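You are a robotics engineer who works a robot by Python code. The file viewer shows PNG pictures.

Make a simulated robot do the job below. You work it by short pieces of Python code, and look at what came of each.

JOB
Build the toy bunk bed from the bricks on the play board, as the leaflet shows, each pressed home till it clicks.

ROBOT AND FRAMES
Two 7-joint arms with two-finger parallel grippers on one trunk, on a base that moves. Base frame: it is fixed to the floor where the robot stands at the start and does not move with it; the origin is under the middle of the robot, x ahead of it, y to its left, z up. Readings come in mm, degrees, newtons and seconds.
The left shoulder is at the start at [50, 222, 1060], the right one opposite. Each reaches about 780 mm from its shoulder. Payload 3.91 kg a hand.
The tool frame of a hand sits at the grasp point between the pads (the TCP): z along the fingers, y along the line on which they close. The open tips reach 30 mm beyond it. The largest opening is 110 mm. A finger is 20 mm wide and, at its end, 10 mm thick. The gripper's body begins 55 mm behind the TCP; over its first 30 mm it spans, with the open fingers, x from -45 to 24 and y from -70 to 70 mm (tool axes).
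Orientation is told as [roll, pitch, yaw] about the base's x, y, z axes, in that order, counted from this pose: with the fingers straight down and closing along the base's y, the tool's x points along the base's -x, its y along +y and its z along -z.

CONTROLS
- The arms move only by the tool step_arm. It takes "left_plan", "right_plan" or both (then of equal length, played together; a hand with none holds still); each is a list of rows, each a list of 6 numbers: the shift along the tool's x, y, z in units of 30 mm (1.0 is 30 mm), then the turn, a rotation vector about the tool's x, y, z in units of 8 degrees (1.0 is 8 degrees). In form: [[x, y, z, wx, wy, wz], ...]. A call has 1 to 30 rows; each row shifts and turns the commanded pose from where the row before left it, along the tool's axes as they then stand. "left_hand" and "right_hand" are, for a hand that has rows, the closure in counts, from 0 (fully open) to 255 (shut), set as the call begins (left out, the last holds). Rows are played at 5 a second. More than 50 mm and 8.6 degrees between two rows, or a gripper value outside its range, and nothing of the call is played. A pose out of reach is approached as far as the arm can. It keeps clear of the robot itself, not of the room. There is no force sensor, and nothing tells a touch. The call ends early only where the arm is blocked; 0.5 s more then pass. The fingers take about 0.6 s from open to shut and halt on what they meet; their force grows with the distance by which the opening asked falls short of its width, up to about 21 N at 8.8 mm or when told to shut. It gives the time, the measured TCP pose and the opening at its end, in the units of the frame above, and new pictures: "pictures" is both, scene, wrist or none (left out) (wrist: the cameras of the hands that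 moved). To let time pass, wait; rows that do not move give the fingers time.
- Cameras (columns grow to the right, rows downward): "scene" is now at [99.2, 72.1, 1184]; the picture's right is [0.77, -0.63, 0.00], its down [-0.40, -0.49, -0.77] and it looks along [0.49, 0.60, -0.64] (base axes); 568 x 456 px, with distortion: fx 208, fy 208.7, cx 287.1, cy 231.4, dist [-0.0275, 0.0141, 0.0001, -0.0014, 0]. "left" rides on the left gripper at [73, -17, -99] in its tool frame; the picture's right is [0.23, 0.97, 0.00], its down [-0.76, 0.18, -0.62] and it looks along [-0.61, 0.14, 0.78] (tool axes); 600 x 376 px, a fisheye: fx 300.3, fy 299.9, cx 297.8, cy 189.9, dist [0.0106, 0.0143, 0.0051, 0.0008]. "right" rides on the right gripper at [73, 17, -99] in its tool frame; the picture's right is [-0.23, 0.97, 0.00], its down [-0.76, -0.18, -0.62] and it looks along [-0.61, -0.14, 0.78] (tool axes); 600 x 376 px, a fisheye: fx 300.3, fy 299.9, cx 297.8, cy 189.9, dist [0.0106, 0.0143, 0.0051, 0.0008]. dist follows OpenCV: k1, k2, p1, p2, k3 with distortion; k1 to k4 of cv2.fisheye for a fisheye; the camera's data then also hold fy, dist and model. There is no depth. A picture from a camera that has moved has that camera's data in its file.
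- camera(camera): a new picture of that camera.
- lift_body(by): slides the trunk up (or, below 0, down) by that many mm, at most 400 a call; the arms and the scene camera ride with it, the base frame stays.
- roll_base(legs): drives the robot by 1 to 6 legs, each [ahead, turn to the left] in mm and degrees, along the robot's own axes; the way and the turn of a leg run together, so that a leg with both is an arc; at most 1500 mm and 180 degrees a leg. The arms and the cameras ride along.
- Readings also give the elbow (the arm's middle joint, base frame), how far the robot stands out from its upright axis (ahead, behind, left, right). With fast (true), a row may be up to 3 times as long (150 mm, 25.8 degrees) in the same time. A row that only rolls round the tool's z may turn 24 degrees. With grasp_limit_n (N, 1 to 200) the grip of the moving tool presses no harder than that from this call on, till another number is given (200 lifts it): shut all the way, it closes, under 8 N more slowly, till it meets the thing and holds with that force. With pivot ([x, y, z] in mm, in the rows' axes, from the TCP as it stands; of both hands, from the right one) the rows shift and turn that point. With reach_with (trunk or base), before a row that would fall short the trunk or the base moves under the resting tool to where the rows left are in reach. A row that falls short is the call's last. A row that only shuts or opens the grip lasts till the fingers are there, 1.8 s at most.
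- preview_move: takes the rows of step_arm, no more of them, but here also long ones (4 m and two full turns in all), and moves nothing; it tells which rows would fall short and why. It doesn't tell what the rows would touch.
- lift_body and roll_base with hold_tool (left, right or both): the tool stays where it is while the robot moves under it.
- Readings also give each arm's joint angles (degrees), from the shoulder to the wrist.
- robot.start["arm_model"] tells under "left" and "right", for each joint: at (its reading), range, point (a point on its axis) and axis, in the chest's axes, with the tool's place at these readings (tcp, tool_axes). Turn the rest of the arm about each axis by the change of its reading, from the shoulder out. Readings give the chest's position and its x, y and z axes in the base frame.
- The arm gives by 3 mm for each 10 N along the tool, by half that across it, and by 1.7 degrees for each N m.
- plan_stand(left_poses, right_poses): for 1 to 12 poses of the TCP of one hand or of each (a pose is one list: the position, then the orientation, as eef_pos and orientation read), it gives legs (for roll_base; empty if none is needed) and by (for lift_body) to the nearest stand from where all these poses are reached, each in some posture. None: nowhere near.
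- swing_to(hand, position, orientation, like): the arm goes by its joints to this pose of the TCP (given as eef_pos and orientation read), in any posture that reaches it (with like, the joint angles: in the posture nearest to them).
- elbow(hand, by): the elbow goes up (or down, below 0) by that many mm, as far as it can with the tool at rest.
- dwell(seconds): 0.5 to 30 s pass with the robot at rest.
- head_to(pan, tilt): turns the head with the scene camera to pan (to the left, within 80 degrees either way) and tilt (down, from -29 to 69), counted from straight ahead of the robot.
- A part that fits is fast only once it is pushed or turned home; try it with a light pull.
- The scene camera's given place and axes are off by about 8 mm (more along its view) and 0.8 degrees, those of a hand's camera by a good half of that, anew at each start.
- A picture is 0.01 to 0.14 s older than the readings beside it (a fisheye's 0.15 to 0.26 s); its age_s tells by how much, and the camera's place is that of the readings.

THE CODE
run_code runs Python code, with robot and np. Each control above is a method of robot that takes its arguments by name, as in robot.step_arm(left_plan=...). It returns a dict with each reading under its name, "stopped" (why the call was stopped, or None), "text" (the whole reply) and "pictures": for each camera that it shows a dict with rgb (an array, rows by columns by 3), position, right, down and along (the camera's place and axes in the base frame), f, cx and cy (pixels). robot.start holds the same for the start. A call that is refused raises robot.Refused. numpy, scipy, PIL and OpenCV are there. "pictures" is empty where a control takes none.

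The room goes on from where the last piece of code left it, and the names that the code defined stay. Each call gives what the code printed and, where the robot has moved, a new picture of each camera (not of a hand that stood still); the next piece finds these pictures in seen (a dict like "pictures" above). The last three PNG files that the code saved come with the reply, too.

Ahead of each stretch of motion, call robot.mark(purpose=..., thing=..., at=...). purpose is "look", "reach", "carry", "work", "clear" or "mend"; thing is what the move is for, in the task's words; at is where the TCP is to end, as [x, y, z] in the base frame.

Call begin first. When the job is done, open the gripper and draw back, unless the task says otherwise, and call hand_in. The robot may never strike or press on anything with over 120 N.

Request:
begin()

```text
The code runs in /workdir/runs/start0.
t: 0.0
left_eef_pos: [328.7, 456.6, 1071.4]
left_orientation: [0.1, 0.0, 0.1]
left_width: 110.0
left_joint angles: [8.3, 114.3, 8.8, 97.5, 116.9, -103.0, 10.7]
left_elbow: [53.6, 494.0, 1187.1]
right_eef_pos: [340.9, 23.2, 1133.9]
right_orientation: [0.0, 0.0, 0.0]
right_width: 109.7
right_joint angles: [121.2, 7.9, -75.9, 84.1, -59.3, 109.1, -94.6]
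right_elbow: [303.5, -243.2, 1219.1]
trunk travel left (down, up): [-302.0, 180.0]
robot x, y, heading: [0.5, 1.1, -0.1]
stands out: [385.0, 293.0, 557.0, 306.0]
chest position: [0.0, 0.3, 1060.9]
chest axes: [[1.0, 0.0, 0.0], [0.0, 1.0, 0.0], [0.0, 0.0, 1.0]]
head pan, tilt: [50.6, 39.6]
at 0 s; pictures: scene, right, left
```

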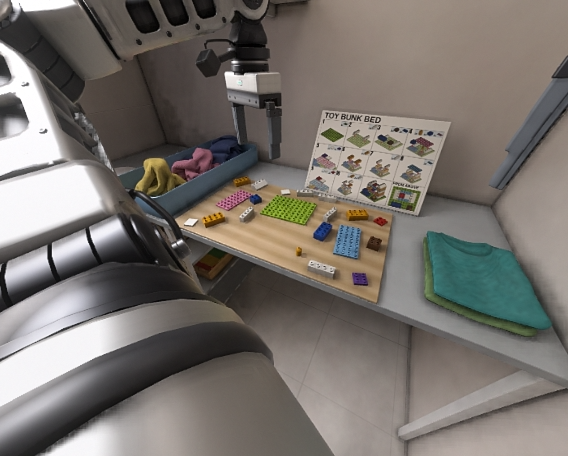

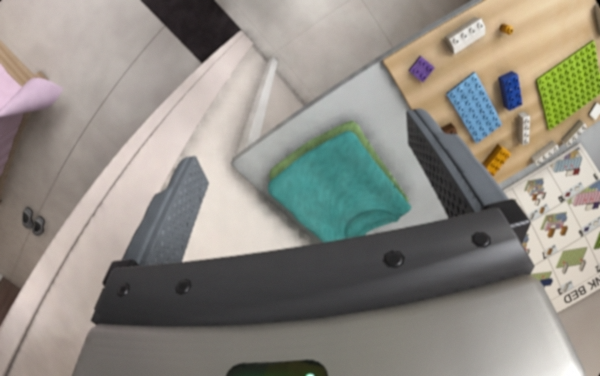

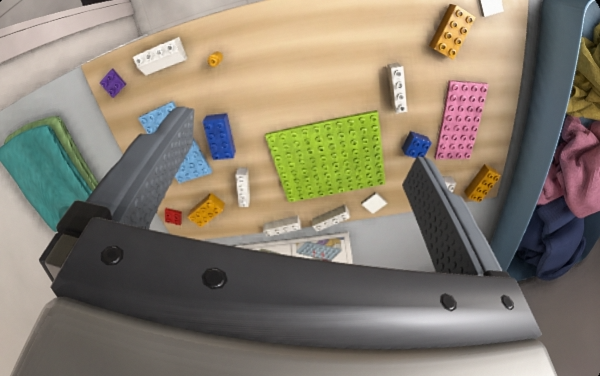

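```python
import numpy as np, cv2
from PIL import Image
s=robot.start
print({k:v for k,v in s.items() if k not in('pictures','text')})
for k,p in s['pictures'].items():
    print(k,{a:b for a,b in p.items() if a!='rgb'},p['rgb'].shape)
def save(name,rgb,box=None,k=3):
    im=Image.fromarray(rgb)
    if box: im=im.crop(box)
    im=im.resize((int(im.width*k),int(im.height*k)),Image.LANCZOS)
    im.save(name)
save('a.png',s['pictures']['scene']['rgb'],(290,95,470,225),7)
save('b.png',s['pictures']['scene']['rgb'],(160,160,410,310),5)
save('c.png',s['pictures']['left']['rgb'],None,2.5)
```

```text
{'stopped': None, 't': 0.0, 'left_eef_pos': [328.7, 456.6, 1071.4], 'left_orientation': [0.1, 0.0, 0.1], 'left_width': 110.0, 'left_joint angles': [8.3, 114.3, 8.8, 97.5, 116.9, -103.0, 10.7], 'left_elbow': [53.6, 494.0, 1187.1], 'right_eef_pos': [340.9, 23.2, 1133.9], 'right_orientation': [0.0, 0.0, 0.0], 'right_width': 109.7, 'right_joint angles': [121.2, 7.9, -75.9, 84.1, -59.3, 109.1, -94.6], 'right_elbow': [303.5, -243.2, 1219.1], 'trunk travel left (down, up)': [-302.0, 180.0], 'robot x, y, heading': [0.5, 1.1, -0.1], 'stands out': [385.0, 293.0, 557.0, 306.0], 'chest position': [0.0, 0.3, 1060.9], 'chest axes': [[1.0, 0.0, 0.0], [0.0, 1.0, 0.0], [0.0, 0.0, 1.0]], 'head pan, tilt': [50.6, 39.6], 'arm_model': {'left': {'at': [8.34, 114.33, 8.76, 97.48, 116.9, -103.01, 10.7], 'range': [[-66.0, 170.0], [-23.0, 147.0], [-147.0, 147.0], [2.0, 144.0], [-164.0, 164.0], [-115.0, 115.0], [-172.0, 172.0]], 'point': [[50.0, 157.8, 0.0], [50.0, 222.2, 0.0], [44.7, 303.6, 36.4], [51.4, 492.1, 126.9], [140.9, 493.4, 156.5], [328.4, 458.0, 200.6], [328.4, 457.9, 145.6]], 'axis': [[0.0, -1.0, 0.0], [0.9894, 0.0, 0.145], [0.0598, -0.9112, -0.4077], [0.2813, 0.4072, -0.8689], [-0.9574, 0.1809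, -0.2251], [-0.1857, -0.9826, 0.0001], [0.0001, 0.0001, 1.0]], 'slides': [False, False, False, False, False, False, False], 'tcp': [328.4, 457.9, 10.6], 'tool_axes': [[-1.0, 0.0001, 0.0001], [0.0001, 1.0, -0.0001], [-0.0001, -0.0001, -1.0]]}, 'right': {'at': [121.24, 7.88, -75.92, 84.07, -59.29, 109.14, -94.59], 'range': [[-66.0, 170.0], [-23.0, 147.0], [-147.0, 147.0], [2.0, 144.0], [-164.0, 164.0], [-115.0, 115.0], [-172.0, 172.0]], 'point': [[50.0, -157.8, 0.0], [50.0, -222.2, 0.0], [125.6, -234.5, 45.9], [301.8, -243.8, 158.4], [325.6, -161.8, 198.3], [340.3, 22.6, 262.7], [340.3, 22.7, 207.7]], 'axis': [[0.0, -1.0, 0.0], [0.5186, 0.0, -0.855], [0.8469, -0.1371, 0.5137], [-0.5315, -0.241, 0.812], [0.075, 0.9415, 0.3285], [-0.9968, 0.0794, 0.0], [0.0, 0.0006, -1.0]], 'slides': [False, False, False, False, False, False, False], 'tcp': [340.3, 22.8, 72.7], 'tool_axes': [[-1.0, -0.0006, 0.0], [-0.0006, 1.0, 0.0006], [0.0, 0.0006, -1.0]]}}}
scene {'position': array([  99.2,   72.1, 1184. ]), 'right': array([ 0.773 , -0.6344,  0.    ]), 'down': array([-0.4047, -0.4932, -0.7701]), 'along': array([ 0.4885,  0.5953, -0.6379]), 'f': 208.0, 'cx': 287.1, 'cy': 231.4, 'fy': 208.7, 'dist': array([-0.0275,  0.0141,  0.0001, -0.0014,  0.    ]), 'model': 'radial', 'age_s': 0.045} (456, 568, 3)
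right {'position': array([ 266.9,   40. , 1233.2]), 'right': array([ 2.269e-01,  9.739e-01, -3.000e-04]), 'down': array([ 0.7606, -0.177 ,  0.6247]), 'along': array([ 0.6083, -0.1419, -0.7808]), 'f': 300.3, 'cx': 297.8, 'cy': 189.9, 'fy': 299.9, 'dist': array([0.0106, 0.0143, 0.0051, 0.0008]), 'model': 'fisheye', 'age_s': 0.166} (376, 600, 3)
left {'position': array([ 255.6,  442.2, 1170.5]), 'right': array([-0.2281,  0.9737, -0.0014]), 'down': array([0.7619, 0.1794, 0.6225]), 'along': array([ 0.6063,  0.1409, -0.7827]), 'f': 300.3, 'cx': 297.8, 'cy': 189.9, 'fy': 299.9, 'dist': array([0.0106, 0.0143, 0.0051, 0.0008]), 'model': 'fisheye', 'age_s': 0.239} (376, 600, 3)
at 0 s; pictures: a.png, b.png, c.png
```

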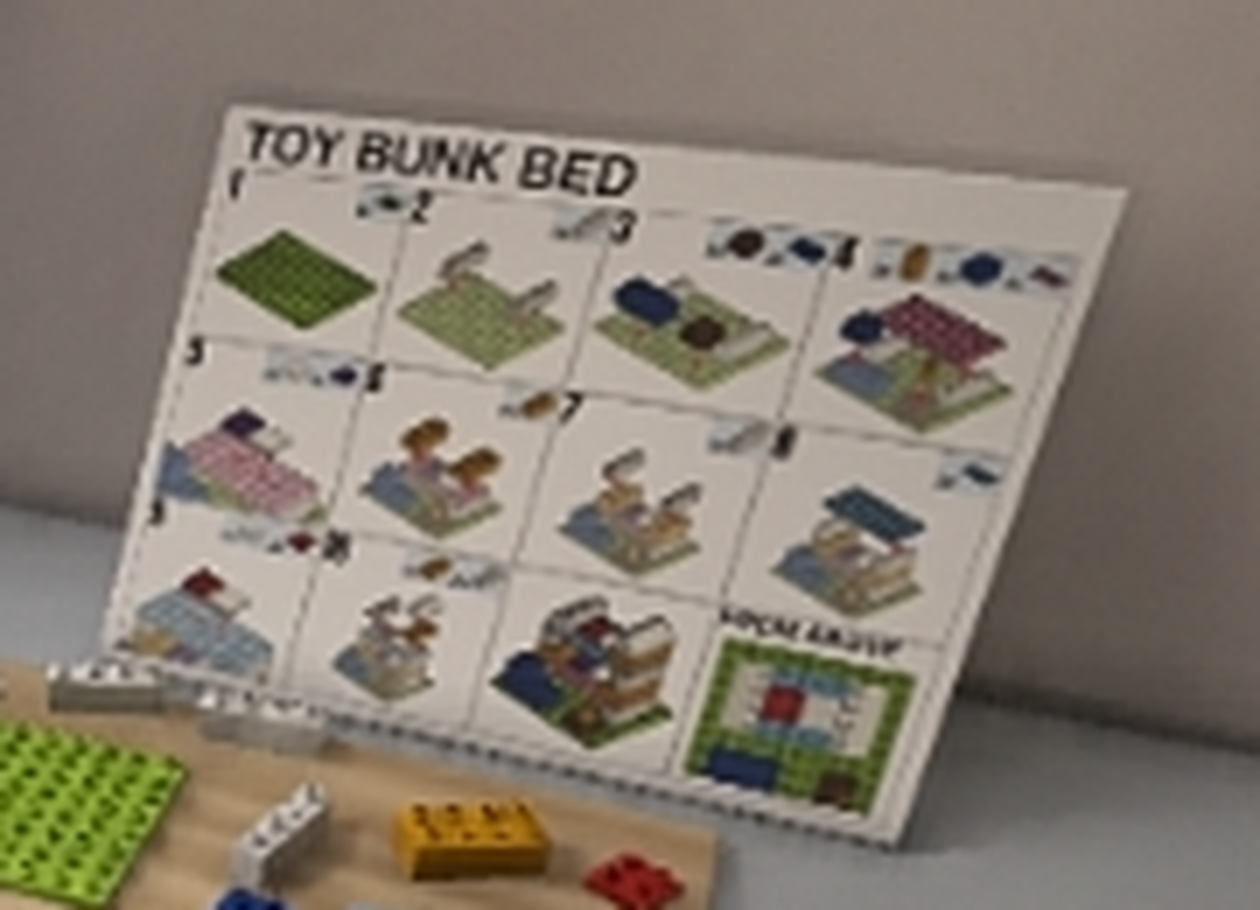

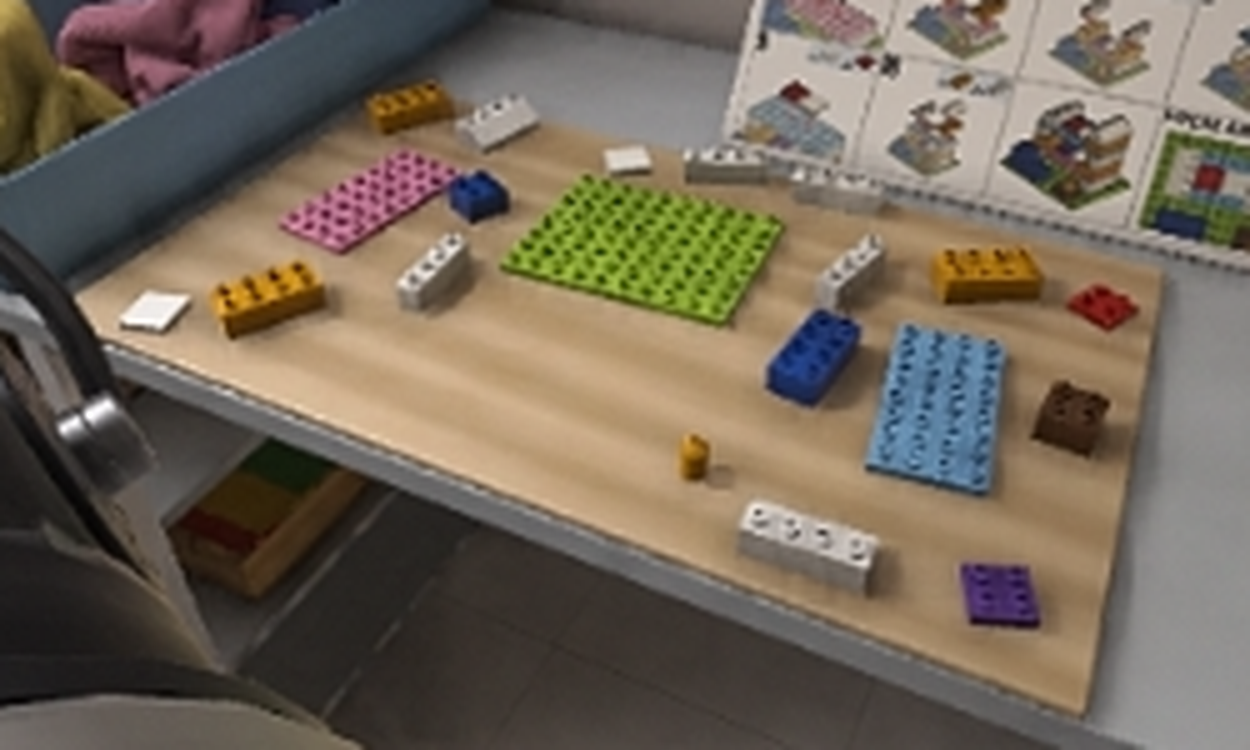

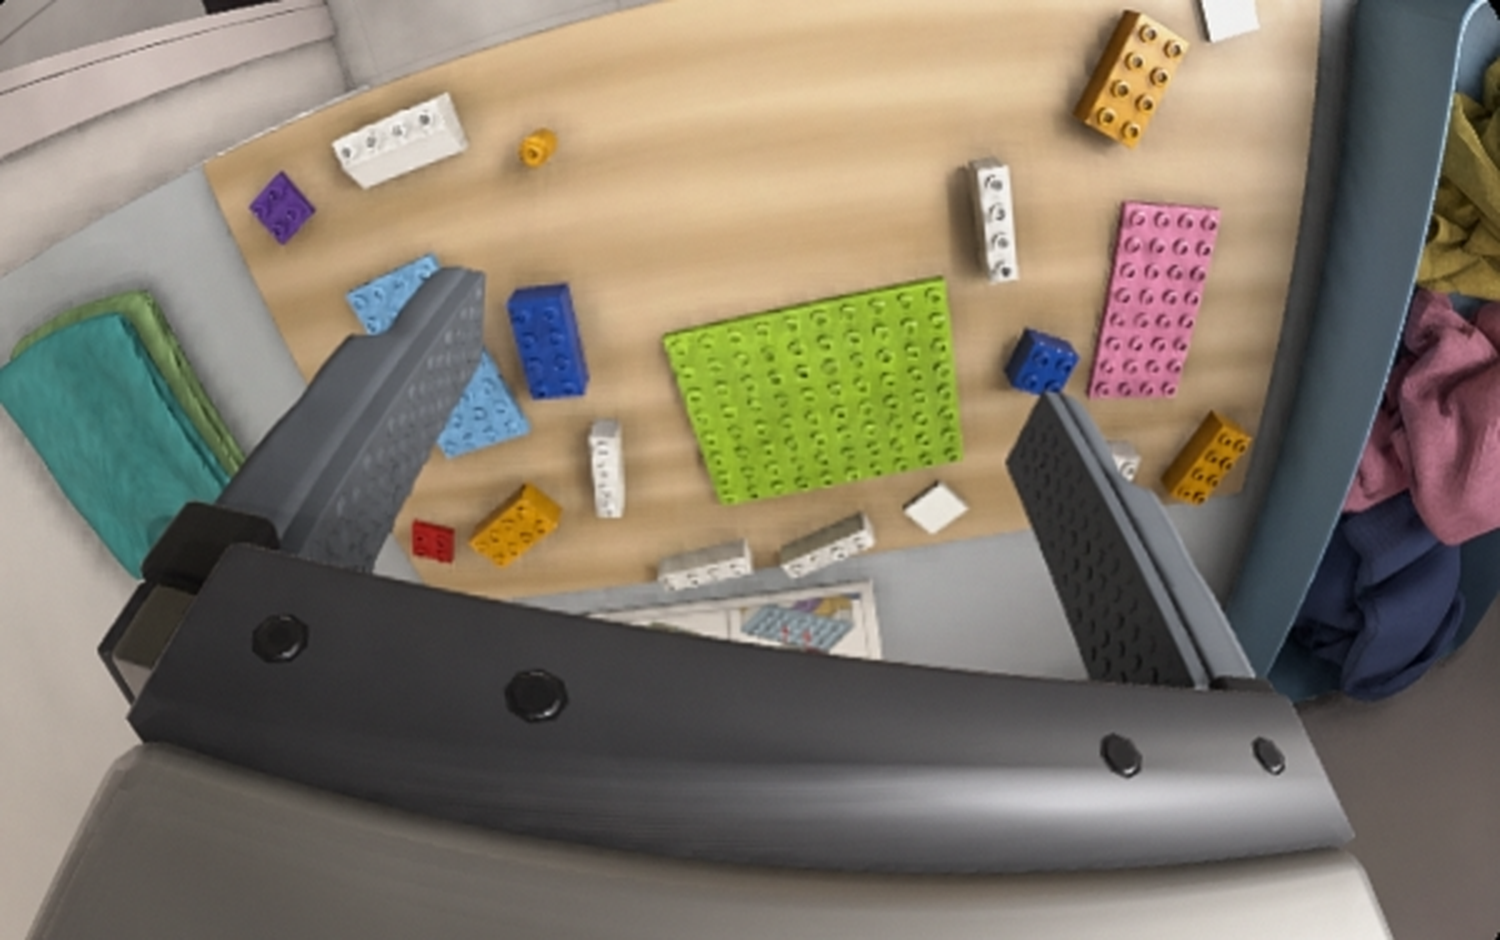

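```python
from scipy.spatial.transform import Rotation as Rot
def Kof(p): return np.array([[p['f'],0,p['cx']],[0,p.get('fy',p['f']),p['cy']],[0,0,1.]])
def Rof(p):
    M=np.stack([p['right'],p['down'],p['along']],1).astype(float)
    U,_,Vt=np.linalg.svd(M); return U@Vt
def rays(p,uv):
    uv=np.asarray(uv,float).reshape(-1,1,2)
    if p['model']=='fisheye':
        x=(uv[:,0,0]-p['cx'])/p['f']; y=(uv[:,0,1]-p['cy'])/p['fy']
        td=np.hypot(x,y); th=td.copy(); k=p['dist']
        for _ in range(20):
            th=td/(1+k[0]*th**2+k[1]*th**4+k[2]*th**6+k[3]*th**8)
        sc=np.sin(th)/np.maximum(td,1e-9)
        d=np.stack([x*sc,y*sc,np.cos(th)],1)
    else:
        n=cv2.undistortPoints(uv,Kof(p),np.asarray(p['dist'],float)).reshape(-1,2)
        d=np.c_[n,np.ones(len(n))]; d/=np.linalg.norm(d,axis=1)[:,None]
    return d@Rof(p).T
def proj(p,X):
    X=np.asarray(X,float).reshape(-1,3)
    c=(X-p['position'])@Rof(p)
    if p['model']=='fisheye':
        r=np.hypot(c[:,0],c[:,1]); th=np.arctan2(r,c[:,2]); k=p['dist']
        td=th*(1+k[0]*th**2+k[1]*th**4+k[2]*th**6+k[3]*th**8)
        sc=td/np.maximum(r,1e-9)
        return np.stack([p['cx']+p['f']*c[:,0]*sc,p['cy']+p['fy']*c[:,1]*sc],1)
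    else:
        z=np.maximum(c[:,2],1e-3)
        x=c[:,0]/z;y=c[:,1]/z;k1,k2,p1,p2,k3=p['dist'];r2=x*x+y*y
        f=1+k1*r2+k2*r2*r2+k3*r2**3
        xd=x*f+2*p1*x*y+p2*(r2+2*x*x); yd=y*f+p1*(r2+2*y*y)+2*p2*x*y
        return np.stack([p['cx']+p['f']*xd,p['cy']+p['fy']*yd],1)
def onz(p,uv,z):
    d=rays(p,uv); t=(z-p['position'][2])/d[:,2]
    return p['position']+d*t[:,None]
def tri(obs):
    A=np.zeros((3,3));b=np.zeros(3)
    for p,uv in obs:
        d=rays(p,uv)[0];M=np.eye(3)-np.outer(d,d);A+=M;b+=M@p['position']
    X=np.linalg.solve(A,b)
    return X,[np.round(proj(p,X)[0]-uv,1) for p,uv in obs]
P0=s['pictures']
S=lambda x,y:(160+x/5-.5,160+y/5-.5)
L=lambda x,y:(x/2.5-.5,y/2.5-.5)
np.set_printoptions(precision=2,suppress=True,linewidth=160)
for n,a,b in [('g1',(502,265),(944,278)),('g2',(727,320),(664,335)),('g3',(783,218),(722,503)),('g4',(588,176),(962,459)),('tile',(627,158),(936,507)),('purple',(1001,592),(282,208)),('red',(1103,303),(433,541)),('boardc',(1086,712),(204,163)),('cyl',(694,440),(534,153))]:
    print(n,*tri([(P0['scene'],S(*a)),(P0['left'],L(*b))]))
```

```text
g1 [396.52 588.31 779.03] [array([-1.4,  0.4]), array([-2.1,  2.5])]
g2 [468.99 440.21 783.32] [array([-1.2,  0.7]), array([-1.6,  2.5])]
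g3 [583.67 500.86 784.69] [array([-0.5,  0.4]), array([-0.6,  1.2])]
g4 [519.45 652.37 774.42] [array([-1.1,  0.5]), array([-1.6,  2.2])]
tile [558.77 649.39 778.55] [array([-0.6,  0.3]), array([-0.8,  1.3])]
purple [422.67 200.7  787.79] [array([-1.1,  0.7]), array([-1. ,  1.8])]
red [669.86 296.47 786.21] [array([-0.3,  0.3]), array([-0.3,  0.7])]
boardc [401.07 140.5  782.73] [array([-1.5,  0.9]), array([-1.2,  2.1])]
cyl [367.2  357.5  804.03] [array([-1.2,  0.6]), array([-1.5,  2.3])]
at 0 s; pictures: none, as the robot has not moved
```

```python
def ortho(p,x0,x1,y0,y1,z,res=0.5,ang=0,org=(0,0)):
    # top view: image up = +u (u is x turned by ang), image left = +v
    us=np.arange(x1,x0,-res); vs=np.arange(y1,y0,-res)
    U,V=np.meshgrid(us,vs,indexing='ij'); a=np.radians(ang)
    X=np.stack([org[0]+U*np.cos(a)-V*np.sin(a),org[1]+U*np.sin(a)+V*np.cos(a),np.full(U.shape,z)],-1)
    uv=proj(p,X.reshape(-1,3)).reshape(U.shape+(2,)).astype(np.float32)
    return cv2.remap(p['rgb'],uv[...,0],uv[...,1],cv2.INTER_CUBIC)
Image.fromarray(ortho(P0['left'],380,950,-100,700,782,0.6,26)).save('a.png')
Image.fromarray(ortho(P0['scene'],380,950,-100,700,782,0.6,26)).save('b.png')
save('c.png',P0['scene']['rgb'],None,2.5)
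A=lambda x,y:(290+x/7-.5,95+y/7-.5)
bl=onz(P0['scene'],A(90,680),772)[0]; br=onz(P0['scene'],A(897,845),772)[0]
print(bl,br,np.linalg.norm(bl-br))
print(onz(P0['scene'],[S(1086,712),S(1163,268),S(70,300),S(390,85)],778))
```

```text
[621.55 611.38 772.  ] [820.5  237.01 772.  ] 423.9572029703898
[[408.94 140.44 778.  ]
 [753.15 297.16 778.  ]
 [159.05 736.53 778.  ]
 [482.57 890.91 778.  ]]
at 0 s; pictures: a.png, b.png, c.png
```

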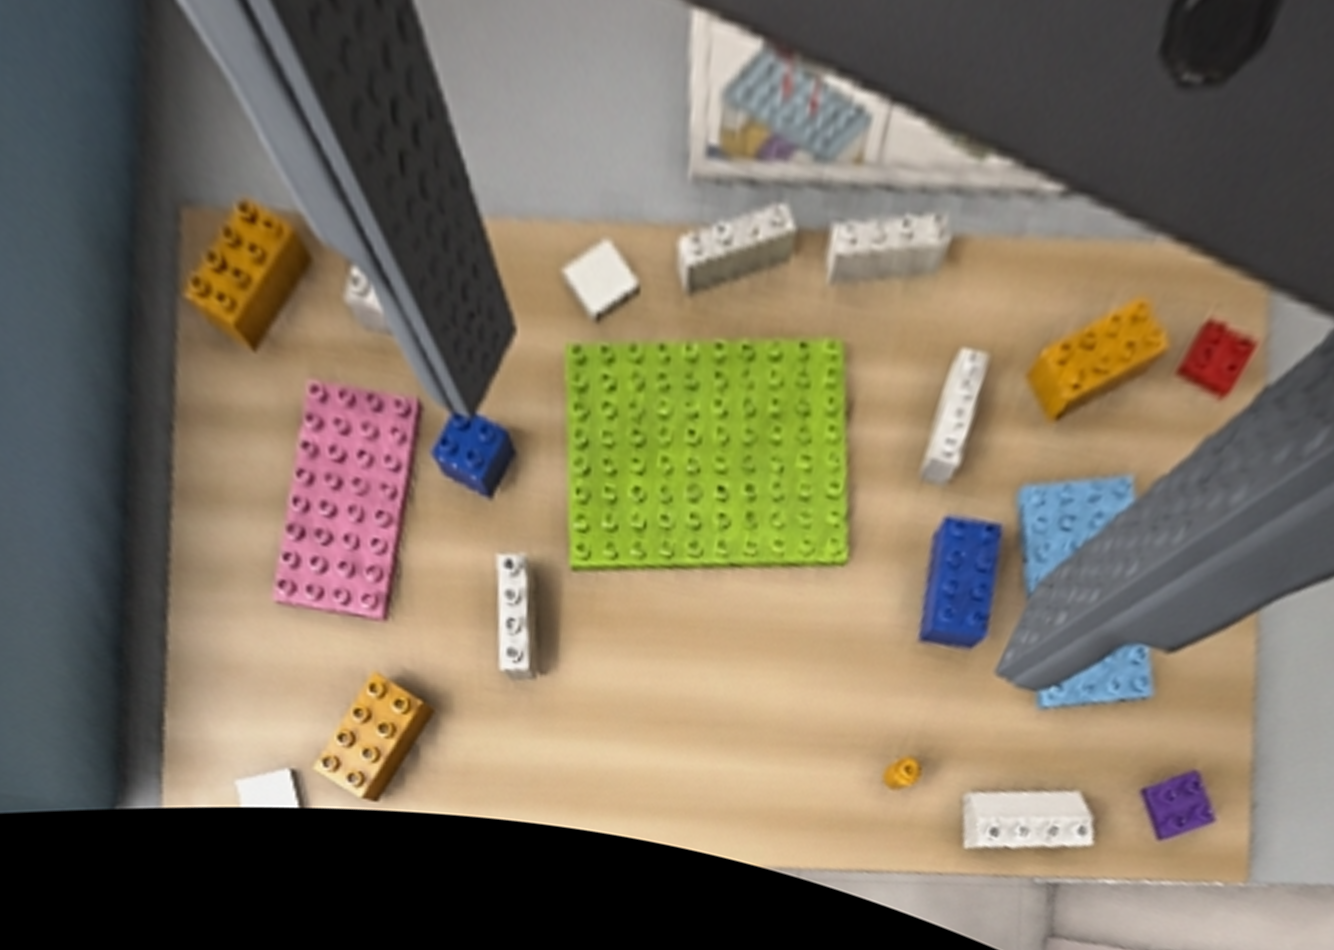

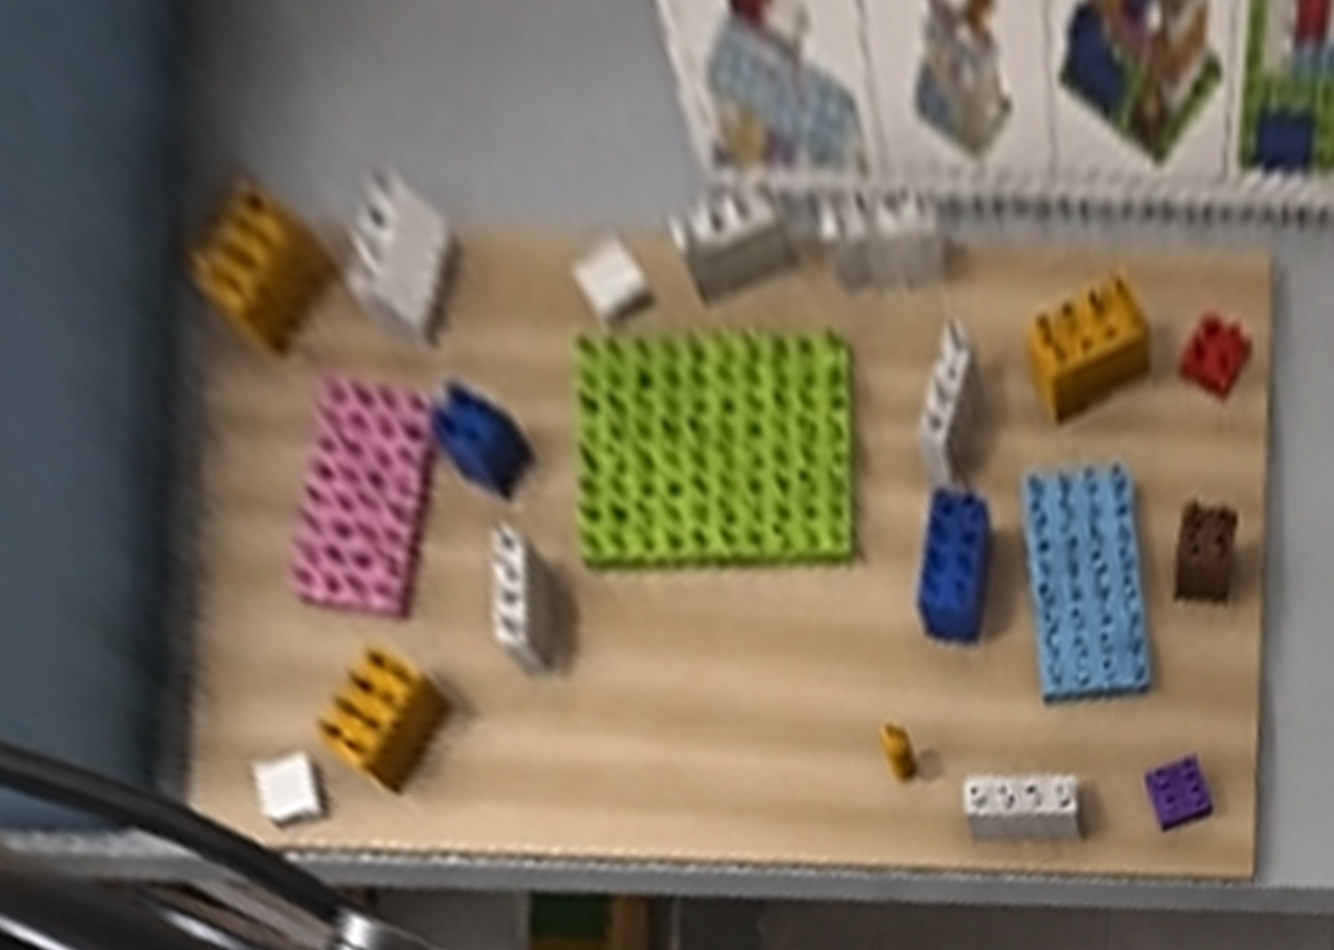

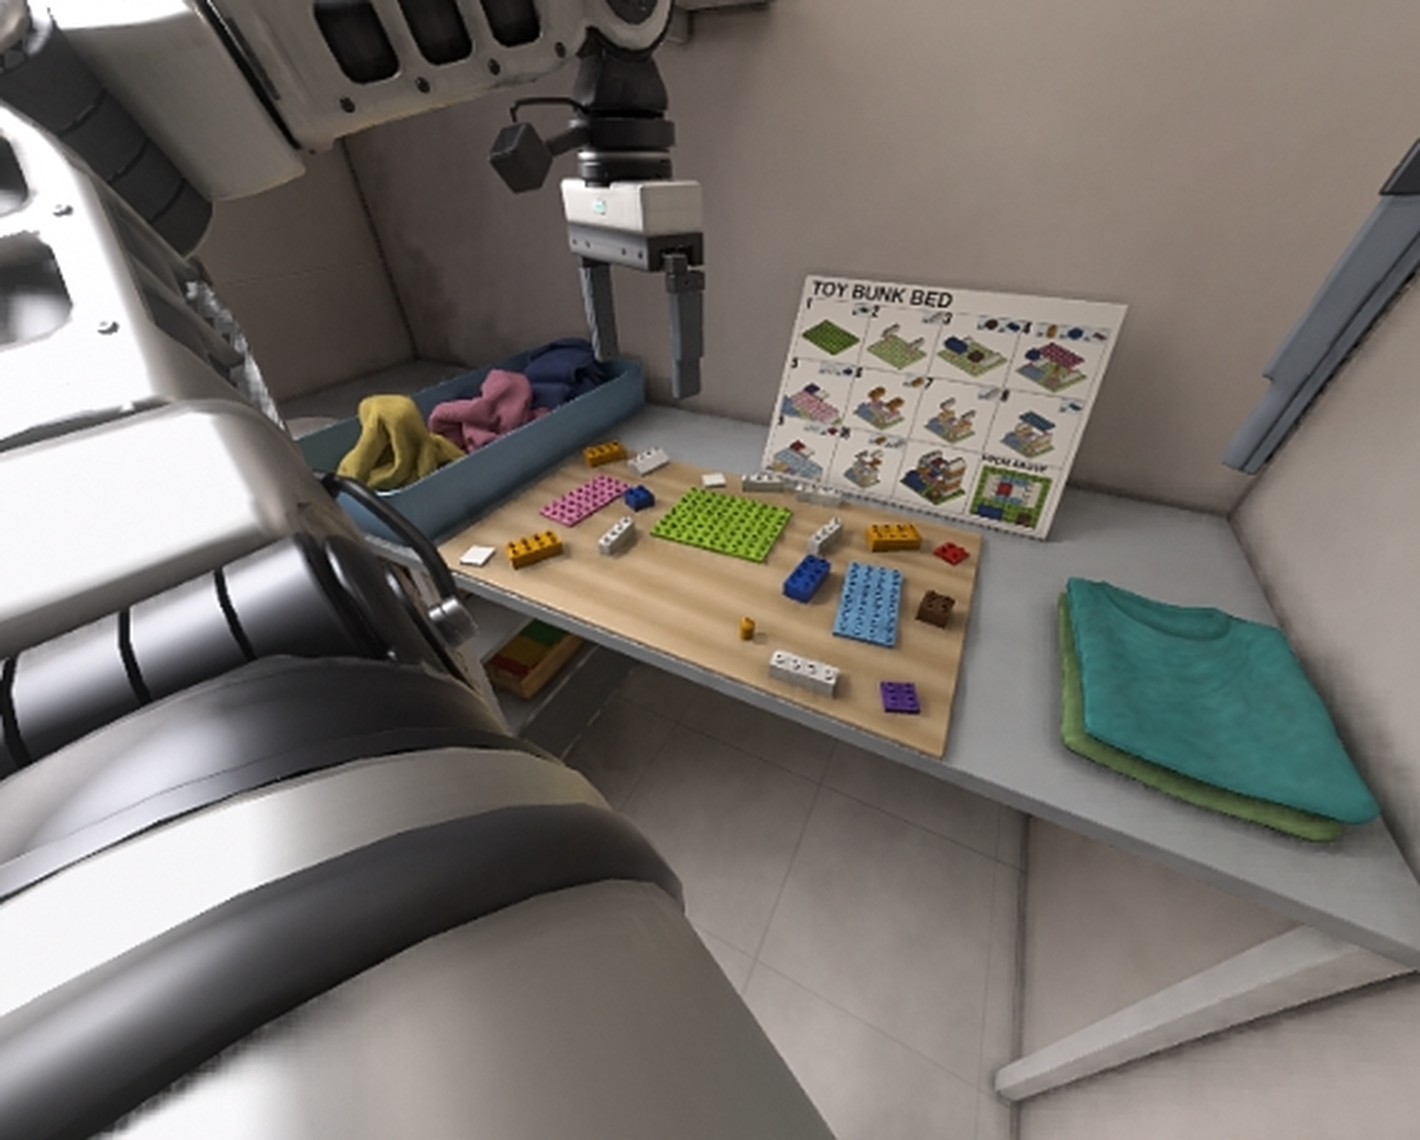

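```python
ANG=26.0
ca,sa=np.cos(np.radians(ANG)),np.sin(np.radians(ANG))
def W(u,v,z=None):
    return np.array([u*ca-v*sa,u*sa+v*ca]+([] if z is None else [z]))
def UV(X):
    X=np.asarray(X,float); Y=X.copy(); Y[...,0]=X[...,0]*ca+X[...,1]*sa; Y[...,1]=-X[...,0]*sa+X[...,1]*ca; return Y
sc=P0['scene']['rgb']
g=np.clip((sc/255.)**0.55*255,0,255).astype(np.uint8)
save('a.png',g,(170,220,330,400),6)
Image.fromarray(ortho(dict(P0['scene'],rgb=g),-300,1200,-700,1300,0,2,26)).save('b.png')
save('c.png',P0['right']['rgb'],None,2.5)
poses=[list(W(782,550,810))+[0,0,26],list(W(736,-31,810))+[0,0,26],list(W(797,258,900))+[0,0,26],list(W(461,85,810))+[0,0,26],list(W(473,537,810))+[0,0,26],list(W(678,276,950))+[0,0,26],list(W(782,550,900))+[0,0,26]]
poses=[[float(x) for x in p] for p in poses]
print(robot.plan_stand(left_poses=poses))
```

```text
{'stopped': None, 'text': 'legs: [[0.0, 56.3], [270.4, 0.0], [0.0, -56.3]]\nby: 0.0', 'legs': [[0.0, 56.3], [270.4, 0.0], [0.0, -56.3]], 'by': 0.0, 'pictures': {}}
at 0 s; pictures: scene, a.png, b.png, c.png
```

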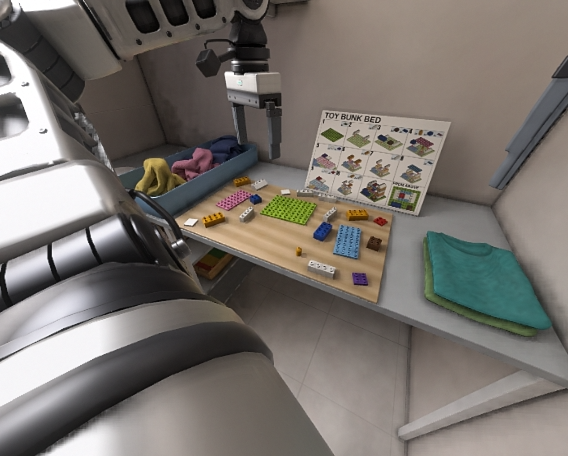

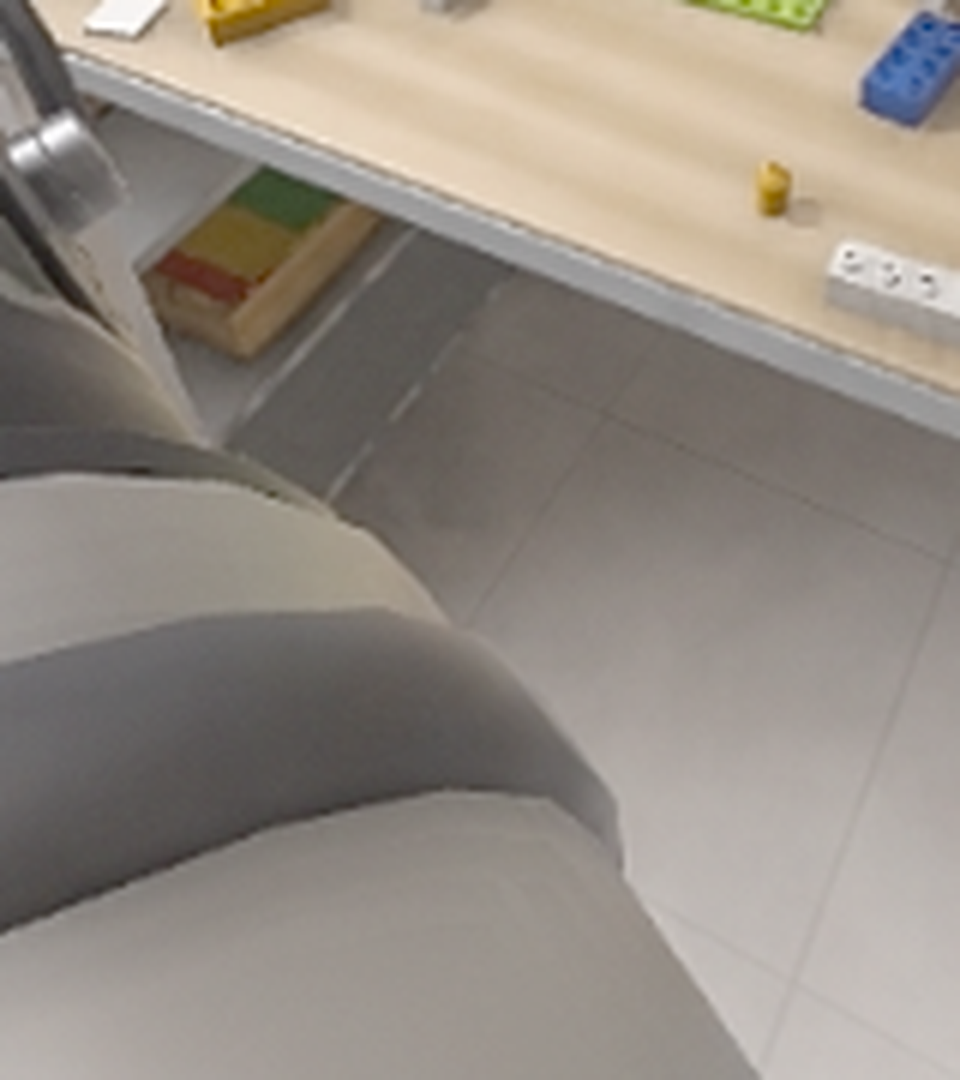

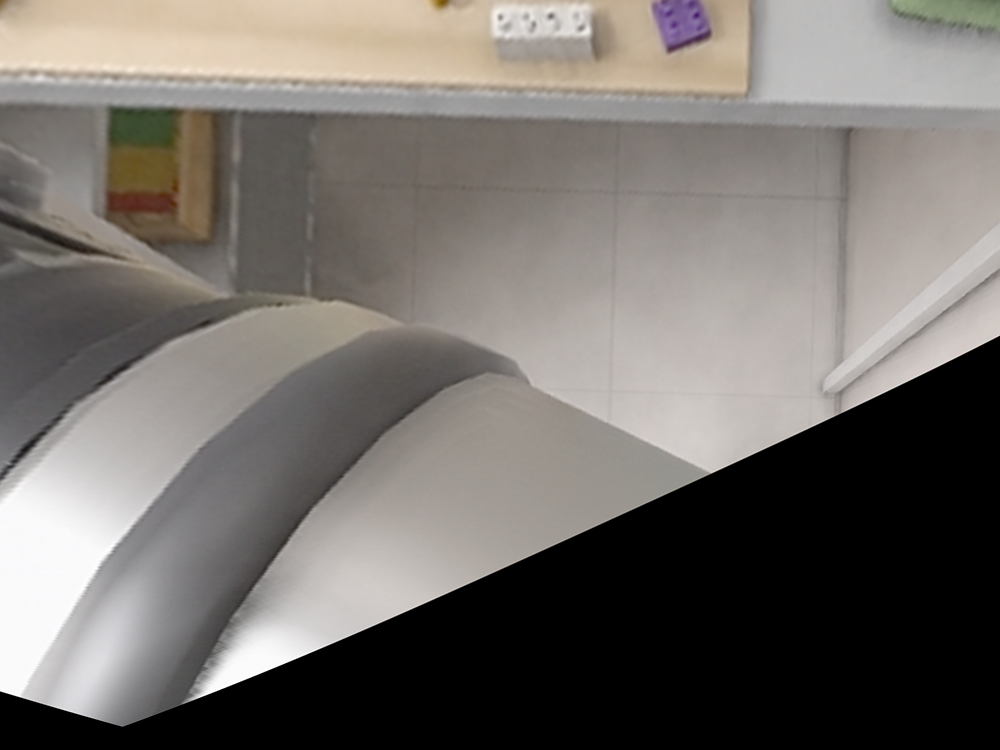

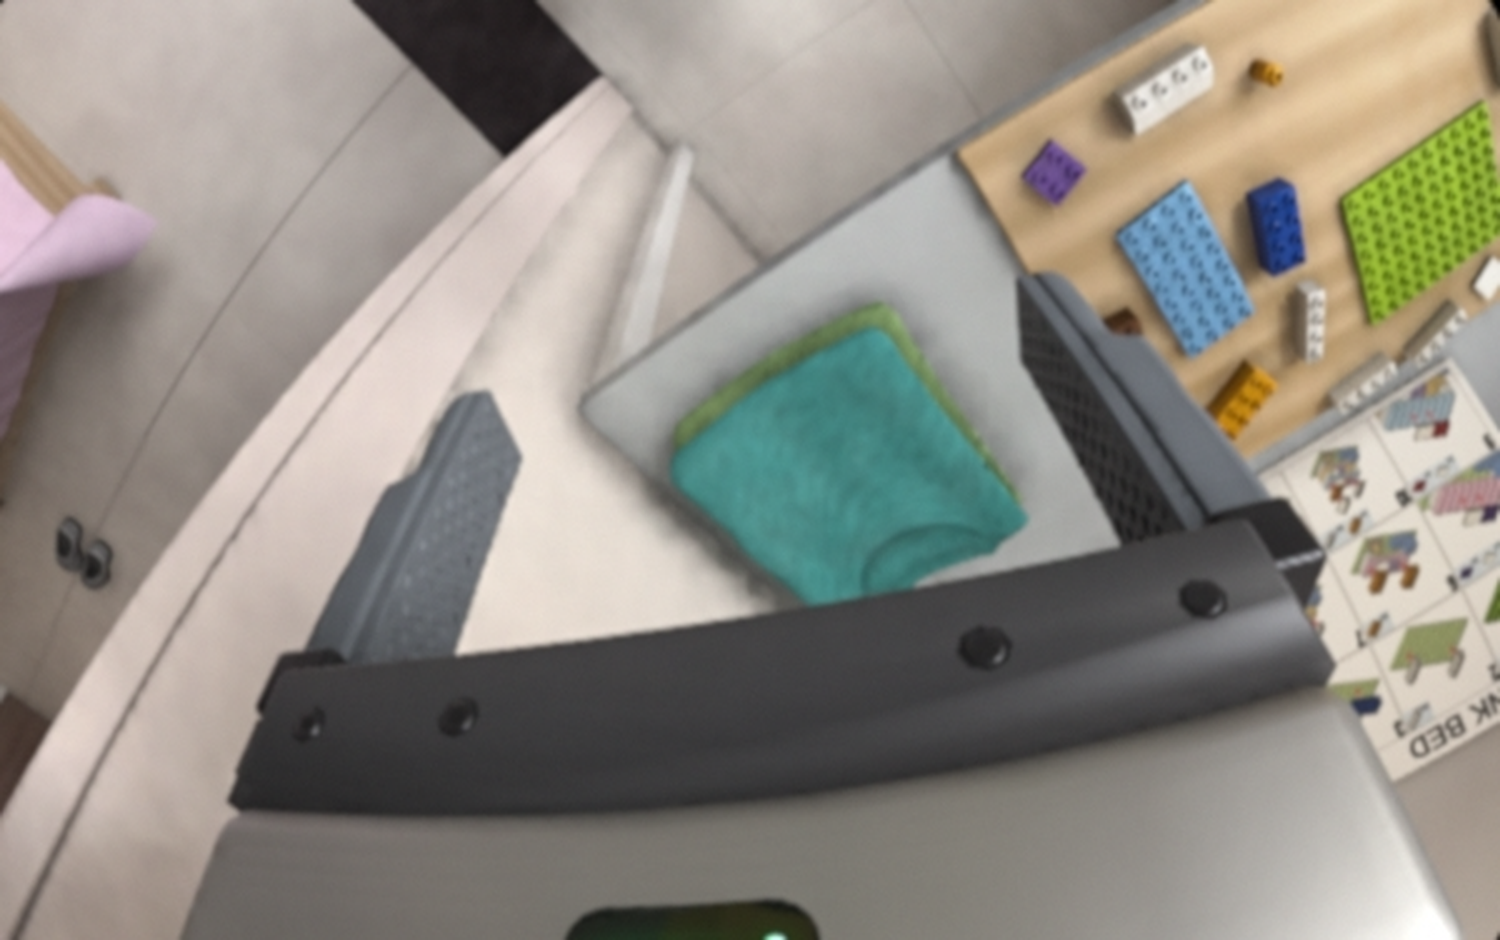

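```python
from scipy.optimize import least_squares
AM=s['arm_model']
R0=np.array([[-1,0,0],[0,1,0],[0,0,-1.]])
def Rtool(o): return Rot.from_euler('xyz',o,degrees=True).as_matrix()@R0
def Ori(R): return Rot.from_matrix(R@R0.T).as_euler('xyz',degrees=True)
def fk(h,q):
    m=AM[h]; R=np.eye(3); t=np.zeros(3); pts=[]
    for i in range(7):
        a=np.array(m['axis'][i]);a/=np.linalg.norm(a);p=np.array(m['point'][i])
        pts.append(R@p+t)
        Ri=Rot.from_rotvec(a*np.radians(q[i]-m['at'][i])).as_matrix()
        t=R@(p-Ri@p)+t; R=R@Ri
    return R@np.array(m['tcp'])+t, R@np.array(m['tool_axes']).T, np.array(pts)
def ik(h,p,R,q0,w=0.02):
    lo,hi=np.array(AM[h]['range']).T
    def f(q):
        a,b,_=fk(h,q); return np.r_[a-p,200*Rot.from_matrix(b@R.T).as_rotvec(),w*(q-q0)]
    r=least_squares(f,np.clip(q0,lo+3.1,hi-3.1),bounds=(lo+3,hi-3))
    return r.x,np.linalg.norm(r.fun[:6])
BR=dict(oA=(782,550),wBL=(785,466),tA=(782,340),wB1=(797,258),wB2=(797,167),wR=(698,127),oR=(731,43),red=(736,-31),pink=(651,491),b22=(675,413),wL=(581,390),oF=(507,473),tB=(473,537),b24=(599,125),lb=(595,48),brown=(608,-22),rnd=(489,157),wF=(461,85),purple=(467,-7),build=(678,276))
for (u0,v0,hd,zc) in [(200,100,0,1061),(215,100,5,1100)]:
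    c=W(u0,v0,zc); Rc=Rot.from_euler('z',hd,degrees=True).as_matrix()
    print(u0,v0,hd,c)
    for n,(u,v) in BR.items():
        out=[]
        for z in (812,920):
            q,e=ik('left',Rc.T@(W(u,v,z)-c),Rc.T@Rtool([0,0,26]),np.array(AM['left']['at']))
            out+= [np.round(q),round(e,1)]
        print(n,*out)
for p in [(230,-170,60),(200,-200,40),(250,-200,0),(220,-120,70)]:
    q,e=ik('right',np.array(p,float),Rtool([0,0,0]),np.array(AM['right']['at']))
    print(p,q,e,UV(fk('right',q)[2][3])+[200,100,1061],UV(np.array(p,float))+[200,100,1061])
```

```text
200 100 0 [ 135.92  177.55 1061.  ]
oA [  9.  83. -11.  63.  85. -86.   0.] 0.0 [ -7. 101.  -1.  63. 104. -88.  -0.] 0.0
wBL [ 16.  79. -14.  77.  79. -90.  15.] 0.0 [-13. 106.   3.  77. 107. -84.  14.] 0.0
tA [-46. 119.  14.  88. 115. -57.  32.] 0.0 [-29. 119.  13.  89. 117. -73.  31.] 0.0
wB1 [-55. 132.  20.  85. 123. -54.  38.] 0.0 [-40. 132.  20.  85. 126. -68.  37.] 0.0
wB2 [-62. 144.  28.  81. 126. -54.  46.] 0.0 [-48. 144.  27.  81. 131. -67.  44.] 0.0
wR [-56. 144.  30. 104. 113. -50.  71.] 0.0 [-40. 144.  30. 105. 126. -61.  64.] 0.0
oR [-63. 144.  43.  98. 110. -51.  73.] 41.9 [-63. 144.  60.  90. 112. -75.  72.] 13.1
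red [-63. 144.  46.  99. 108. -46.  77.] 92.6 [-63. 144.  62.  93. 111. -66.  76.] 65.1
pink [ 14. 120. -57. 107. 115. -46.  14.] 0.0 [ 29. 128. -52. 108. 118. -67.  12.] 0.0
b22 [  6. 113. -38. 111. 104. -54.  33.] 0.0 [ 21. 121. -35. 112. 114. -70.  29.] 0.0
wL [ 14. 124. -53. 133.  95. -43.  46.] 0.0 [ 32. 135. -47. 133. 115. -62.  34.] 0.0
oF [ 24. 138. -82. 135. 100. -30.  21.] 0.0 [ 75. 144. -74. 135. 103. -86.  18.] 0.1
tB [ 37. 142. -97. 127. 107. -34.  -1.] 0.0 [ 102.  144.  -80.  125.   92. -112.    7.] 17.1
b24 [-52. 144.  31. 125.  99. -47.  96.] 0.0 [-32. 144.  31. 126. 123. -56.  81.] 0.0
lb [-63. 144.  48. 120.  98. -54. 100.] 24.6 [-58. 144.  63. 116. 110. -73.  97.] 0.0
brown [-63. 144.  50. 117. 100. -49.  97.] 72.7 [-63. 144.  68. 111. 108. -69.  96.] 44.3
rnd [-62. 139.  42. 141.  88. -58. 116.] 25.3 [-33. 138.  43. 141. 122. -63.  98.] 27.4
wF [-63. 144.  50. 141.  89. -53. 123.] 33.6 [-63. 144.  78. 141. 108. -76. 127.] 1.6
purple [-63. 144.  55. 137.  91. -48. 120.] 85.6 [-63. 144.  76. 133. 107. -67. 118.] 57.0
build [-36. 114.  12. 117.  97. -58.  61.] 0.0 [-14. 116.   9. 117. 110. -74.  56.] 0.0
215 100 5 [ 149.4   184.13 1100.  ]
oA [ 24.  73. -20.  63.  74. -87.   0.] 0.0 [-29. 107.   8.  66. 113. -77.   0.] 0.0
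wBL [ 26.  69. -22.  76.  70. -91.  15.] 0.0 [-32. 112.  10.  79. 114. -72.  14.] 0.0
tA [-58. 128.  19.  86. 119. -49.  32.] 0.0 [-40. 126.  17.  90. 120. -65.  32.] 0.0
wB1 [-63. 143.  19.  82. 130. -46.  36.] 0.0 [-49. 138.  23.  86. 127. -62.  37.] 0.0
wB2 [-63. 144.  29.  89. 119. -44.  52.] 34.9 [-61. 144.  43.  81. 120. -68.  50.] 0.0
wR [-63. 144.  35. 106. 104. -45.  76.] 23.5 [-54. 144.  43. 104. 115. -63.  71.] 0.0
oR [-63. 144.  40. 104. 105. -42.  75.] 83.6 [-63. 144.  56.  98. 109. -63.  74.] 45.8
red [-63. 144.  44. 106. 104. -38.  79.] 134.8 [-63. 144.  58. 100. 108. -55.  77.] 98.7
pink [  3. 113. -45. 107. 105. -45.  21.] 0.0 [ 20. 122. -46. 110. 114. -61.  16.] 0.0
b22 [ -6. 100. -22. 110.  91. -60.  39.] 0.0 [ 11. 112. -25. 113. 106. -70.  34.] 0.0
wL [  5. 113. -44. 131.  82. -46.  55.] 0.0 [ 22. 127. -42. 135. 107. -57.  41.] 0.0
oF [ 16. 127. -76. 134.  84. -27.  38.] 0.0 [ 39. 144. -71. 138. 109. -52.  16.] 0.0
tB [ 17. 131. -89. 127. 104. -18.   7.] 0.0 [ 103.  144.  -90.  130.   87. -105.    6.] 7.4
b24 [-63. 144.  38. 124.  90. -47.  99.] 15.8 [-48. 144.  43. 125. 110. -58.  90.] 0.0
lb [-63. 144.  43. 123.  92. -43.  99.] 66.0 [-63. 144.  63. 120. 104. -66.  97.] 26.8
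brown [-63. 144.  47. 121.  95. -40.  97.] 114.6 [-63. 144.  63. 117. 104. -58.  95.] 77.5
rnd [  30.   43.  -57.  141.   54. -112.  100.] 9.1 [-47. 144.  50. 141. 110. -60. 107.] 25.2
wF [-63. 144.  43. 141.  83. -44. 118.] 68.5 [-63. 144.  69. 141. 103. -66. 119.] 29.7
purple [-63. 144.  49. 138.  85. -40. 118.] 123.9 [-63. 144.  69. 137. 101. -56. 116.] 86.8
build [-51. 125.  18. 114.  97. -47.  64.] 0.0 [-29. 124.  16. 118. 110. -62.  57.] 0.0
(230, -170, 60) [124.98  48.14 -67.99 123.52 -40.3  112.   -89.41] 0.007377635358844117 [ 208.36 -384.12 1188.91] [ 332.2  -153.62 1121.  ]
(200, -200, 40) [124.17  56.76 -64.66 131.86 -36.14 111.98 -89.02] 0.009460442240929921 [ 170.99 -398.99 1168.17] [ 292.08 -167.43 1101.  ]
(250, -200, 0) [116.1   57.82 -70.59 131.58 -50.03 109.29 -96.66] 0.009791421153506893 [ 179.7  -406.39 1143.7 ] [ 337.02 -189.35 1061.  ]
(220, -120, 70) [126.    37.01 -66.7  120.13 -39.58 108.79 -81.59] 0.0068744964961623065 [ 252.07 -355.63 1213.56] [ 345.13 -104.3  1131.  ]
at 0 s; pictures: none, as the robot has not moved
```

```python
def row(p0,Ra,p1,Rb):
    return [float(x) for x in np.r_[Ra.T@(np.asarray(p1)-p0)/30, np.degrees(Rot.from_matrix(Ra.T@Rb).as_rotvec())/8]]
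def prev(poses,h='left',start=None):
    p,R=start if start else (np.array(s[h+'_eef_pos']),Rtool(s[h+'_orientation']))
    rows=[]
    for q,Q in poses:
        rows.append(row(p,R,q,Q));p,R=np.asarray(q,float),Q
    return robot.preview_move(**{h+'_plan':rows})
for (u0,v0,hd,dz) in [(165,105,0,0),(165,105,0,50),(200,85,10,0)]:
    c=W(u0,v0,dz); Rc=Rot.from_euler('z',hd,degrees=True).as_matrix()
    T=lambda u,v,z,y=0:(Rc.T@(W(u,v,z)-c),Rc.T@Rtool([0,0,26+y]))
    print('----',u0,v0,hd,dz)
    for grp in (['oA','tB','wB1'],['red','purple','rnd']):
        ps=[T(678,276,900)]
        for n in grp: ps+=[T(*BR[n],880),T(*BR[n],810),T(*BR[n],880),T(678,276,900)]
        print(grp,prev(ps)['text'])
```

```text
---- 165 105 0 0
['oA', 'tB', 'wB1'] every row is in reach
['red', 'purple', 'rnd'] left hand would fall short: row 2, 3, 4, 5, 6, 7, 8, 9 (row 2: joint 1, 2 at its end (1 is at the shoulder); short by 96.0 mm and 0.0 degrees; another posture of the arm reaches the last pose; with reach_with the robot looks for a place from which the rows are in reach)
---- 165 105 0 50
['oA', 'tB', 'wB1'] left hand would fall short: row 3 (row 3: joint 1 at its end (1 is at the shoulder); short by 12.0 mm and 0.0 degrees; another posture of the arm reaches the last pose; with reach_with the robot looks for a place from which the rows are in reach)
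['red', 'purple', 'rnd'] left hand would fall short: row 2, 3, 4, 5, 6, 7, 8, 9 (row 2: joint 1, 2 at its end (1 is at the shoulder); short by 114.0 mm and 0.0 degrees; another posture of the arm reaches the last pose; with reach_with the robot looks for a place from which the rows are in reach)
---- 200 85 10 0
['oA', 'tB', 'wB1'] every row is in reach
['red', 'purple', 'rnd'] left hand would fall short: row 2, 3, 4, 5, 6, 7, 8, 9 (row 2: joint 1, 2 at its end (1 is at the shoulder); short by 145.0 mm and 0.0 degrees; another posture of the arm reaches the last pose; with reach_with the robot looks for a place from which the rows are in reach)
at 0 s; pictures: scene
```

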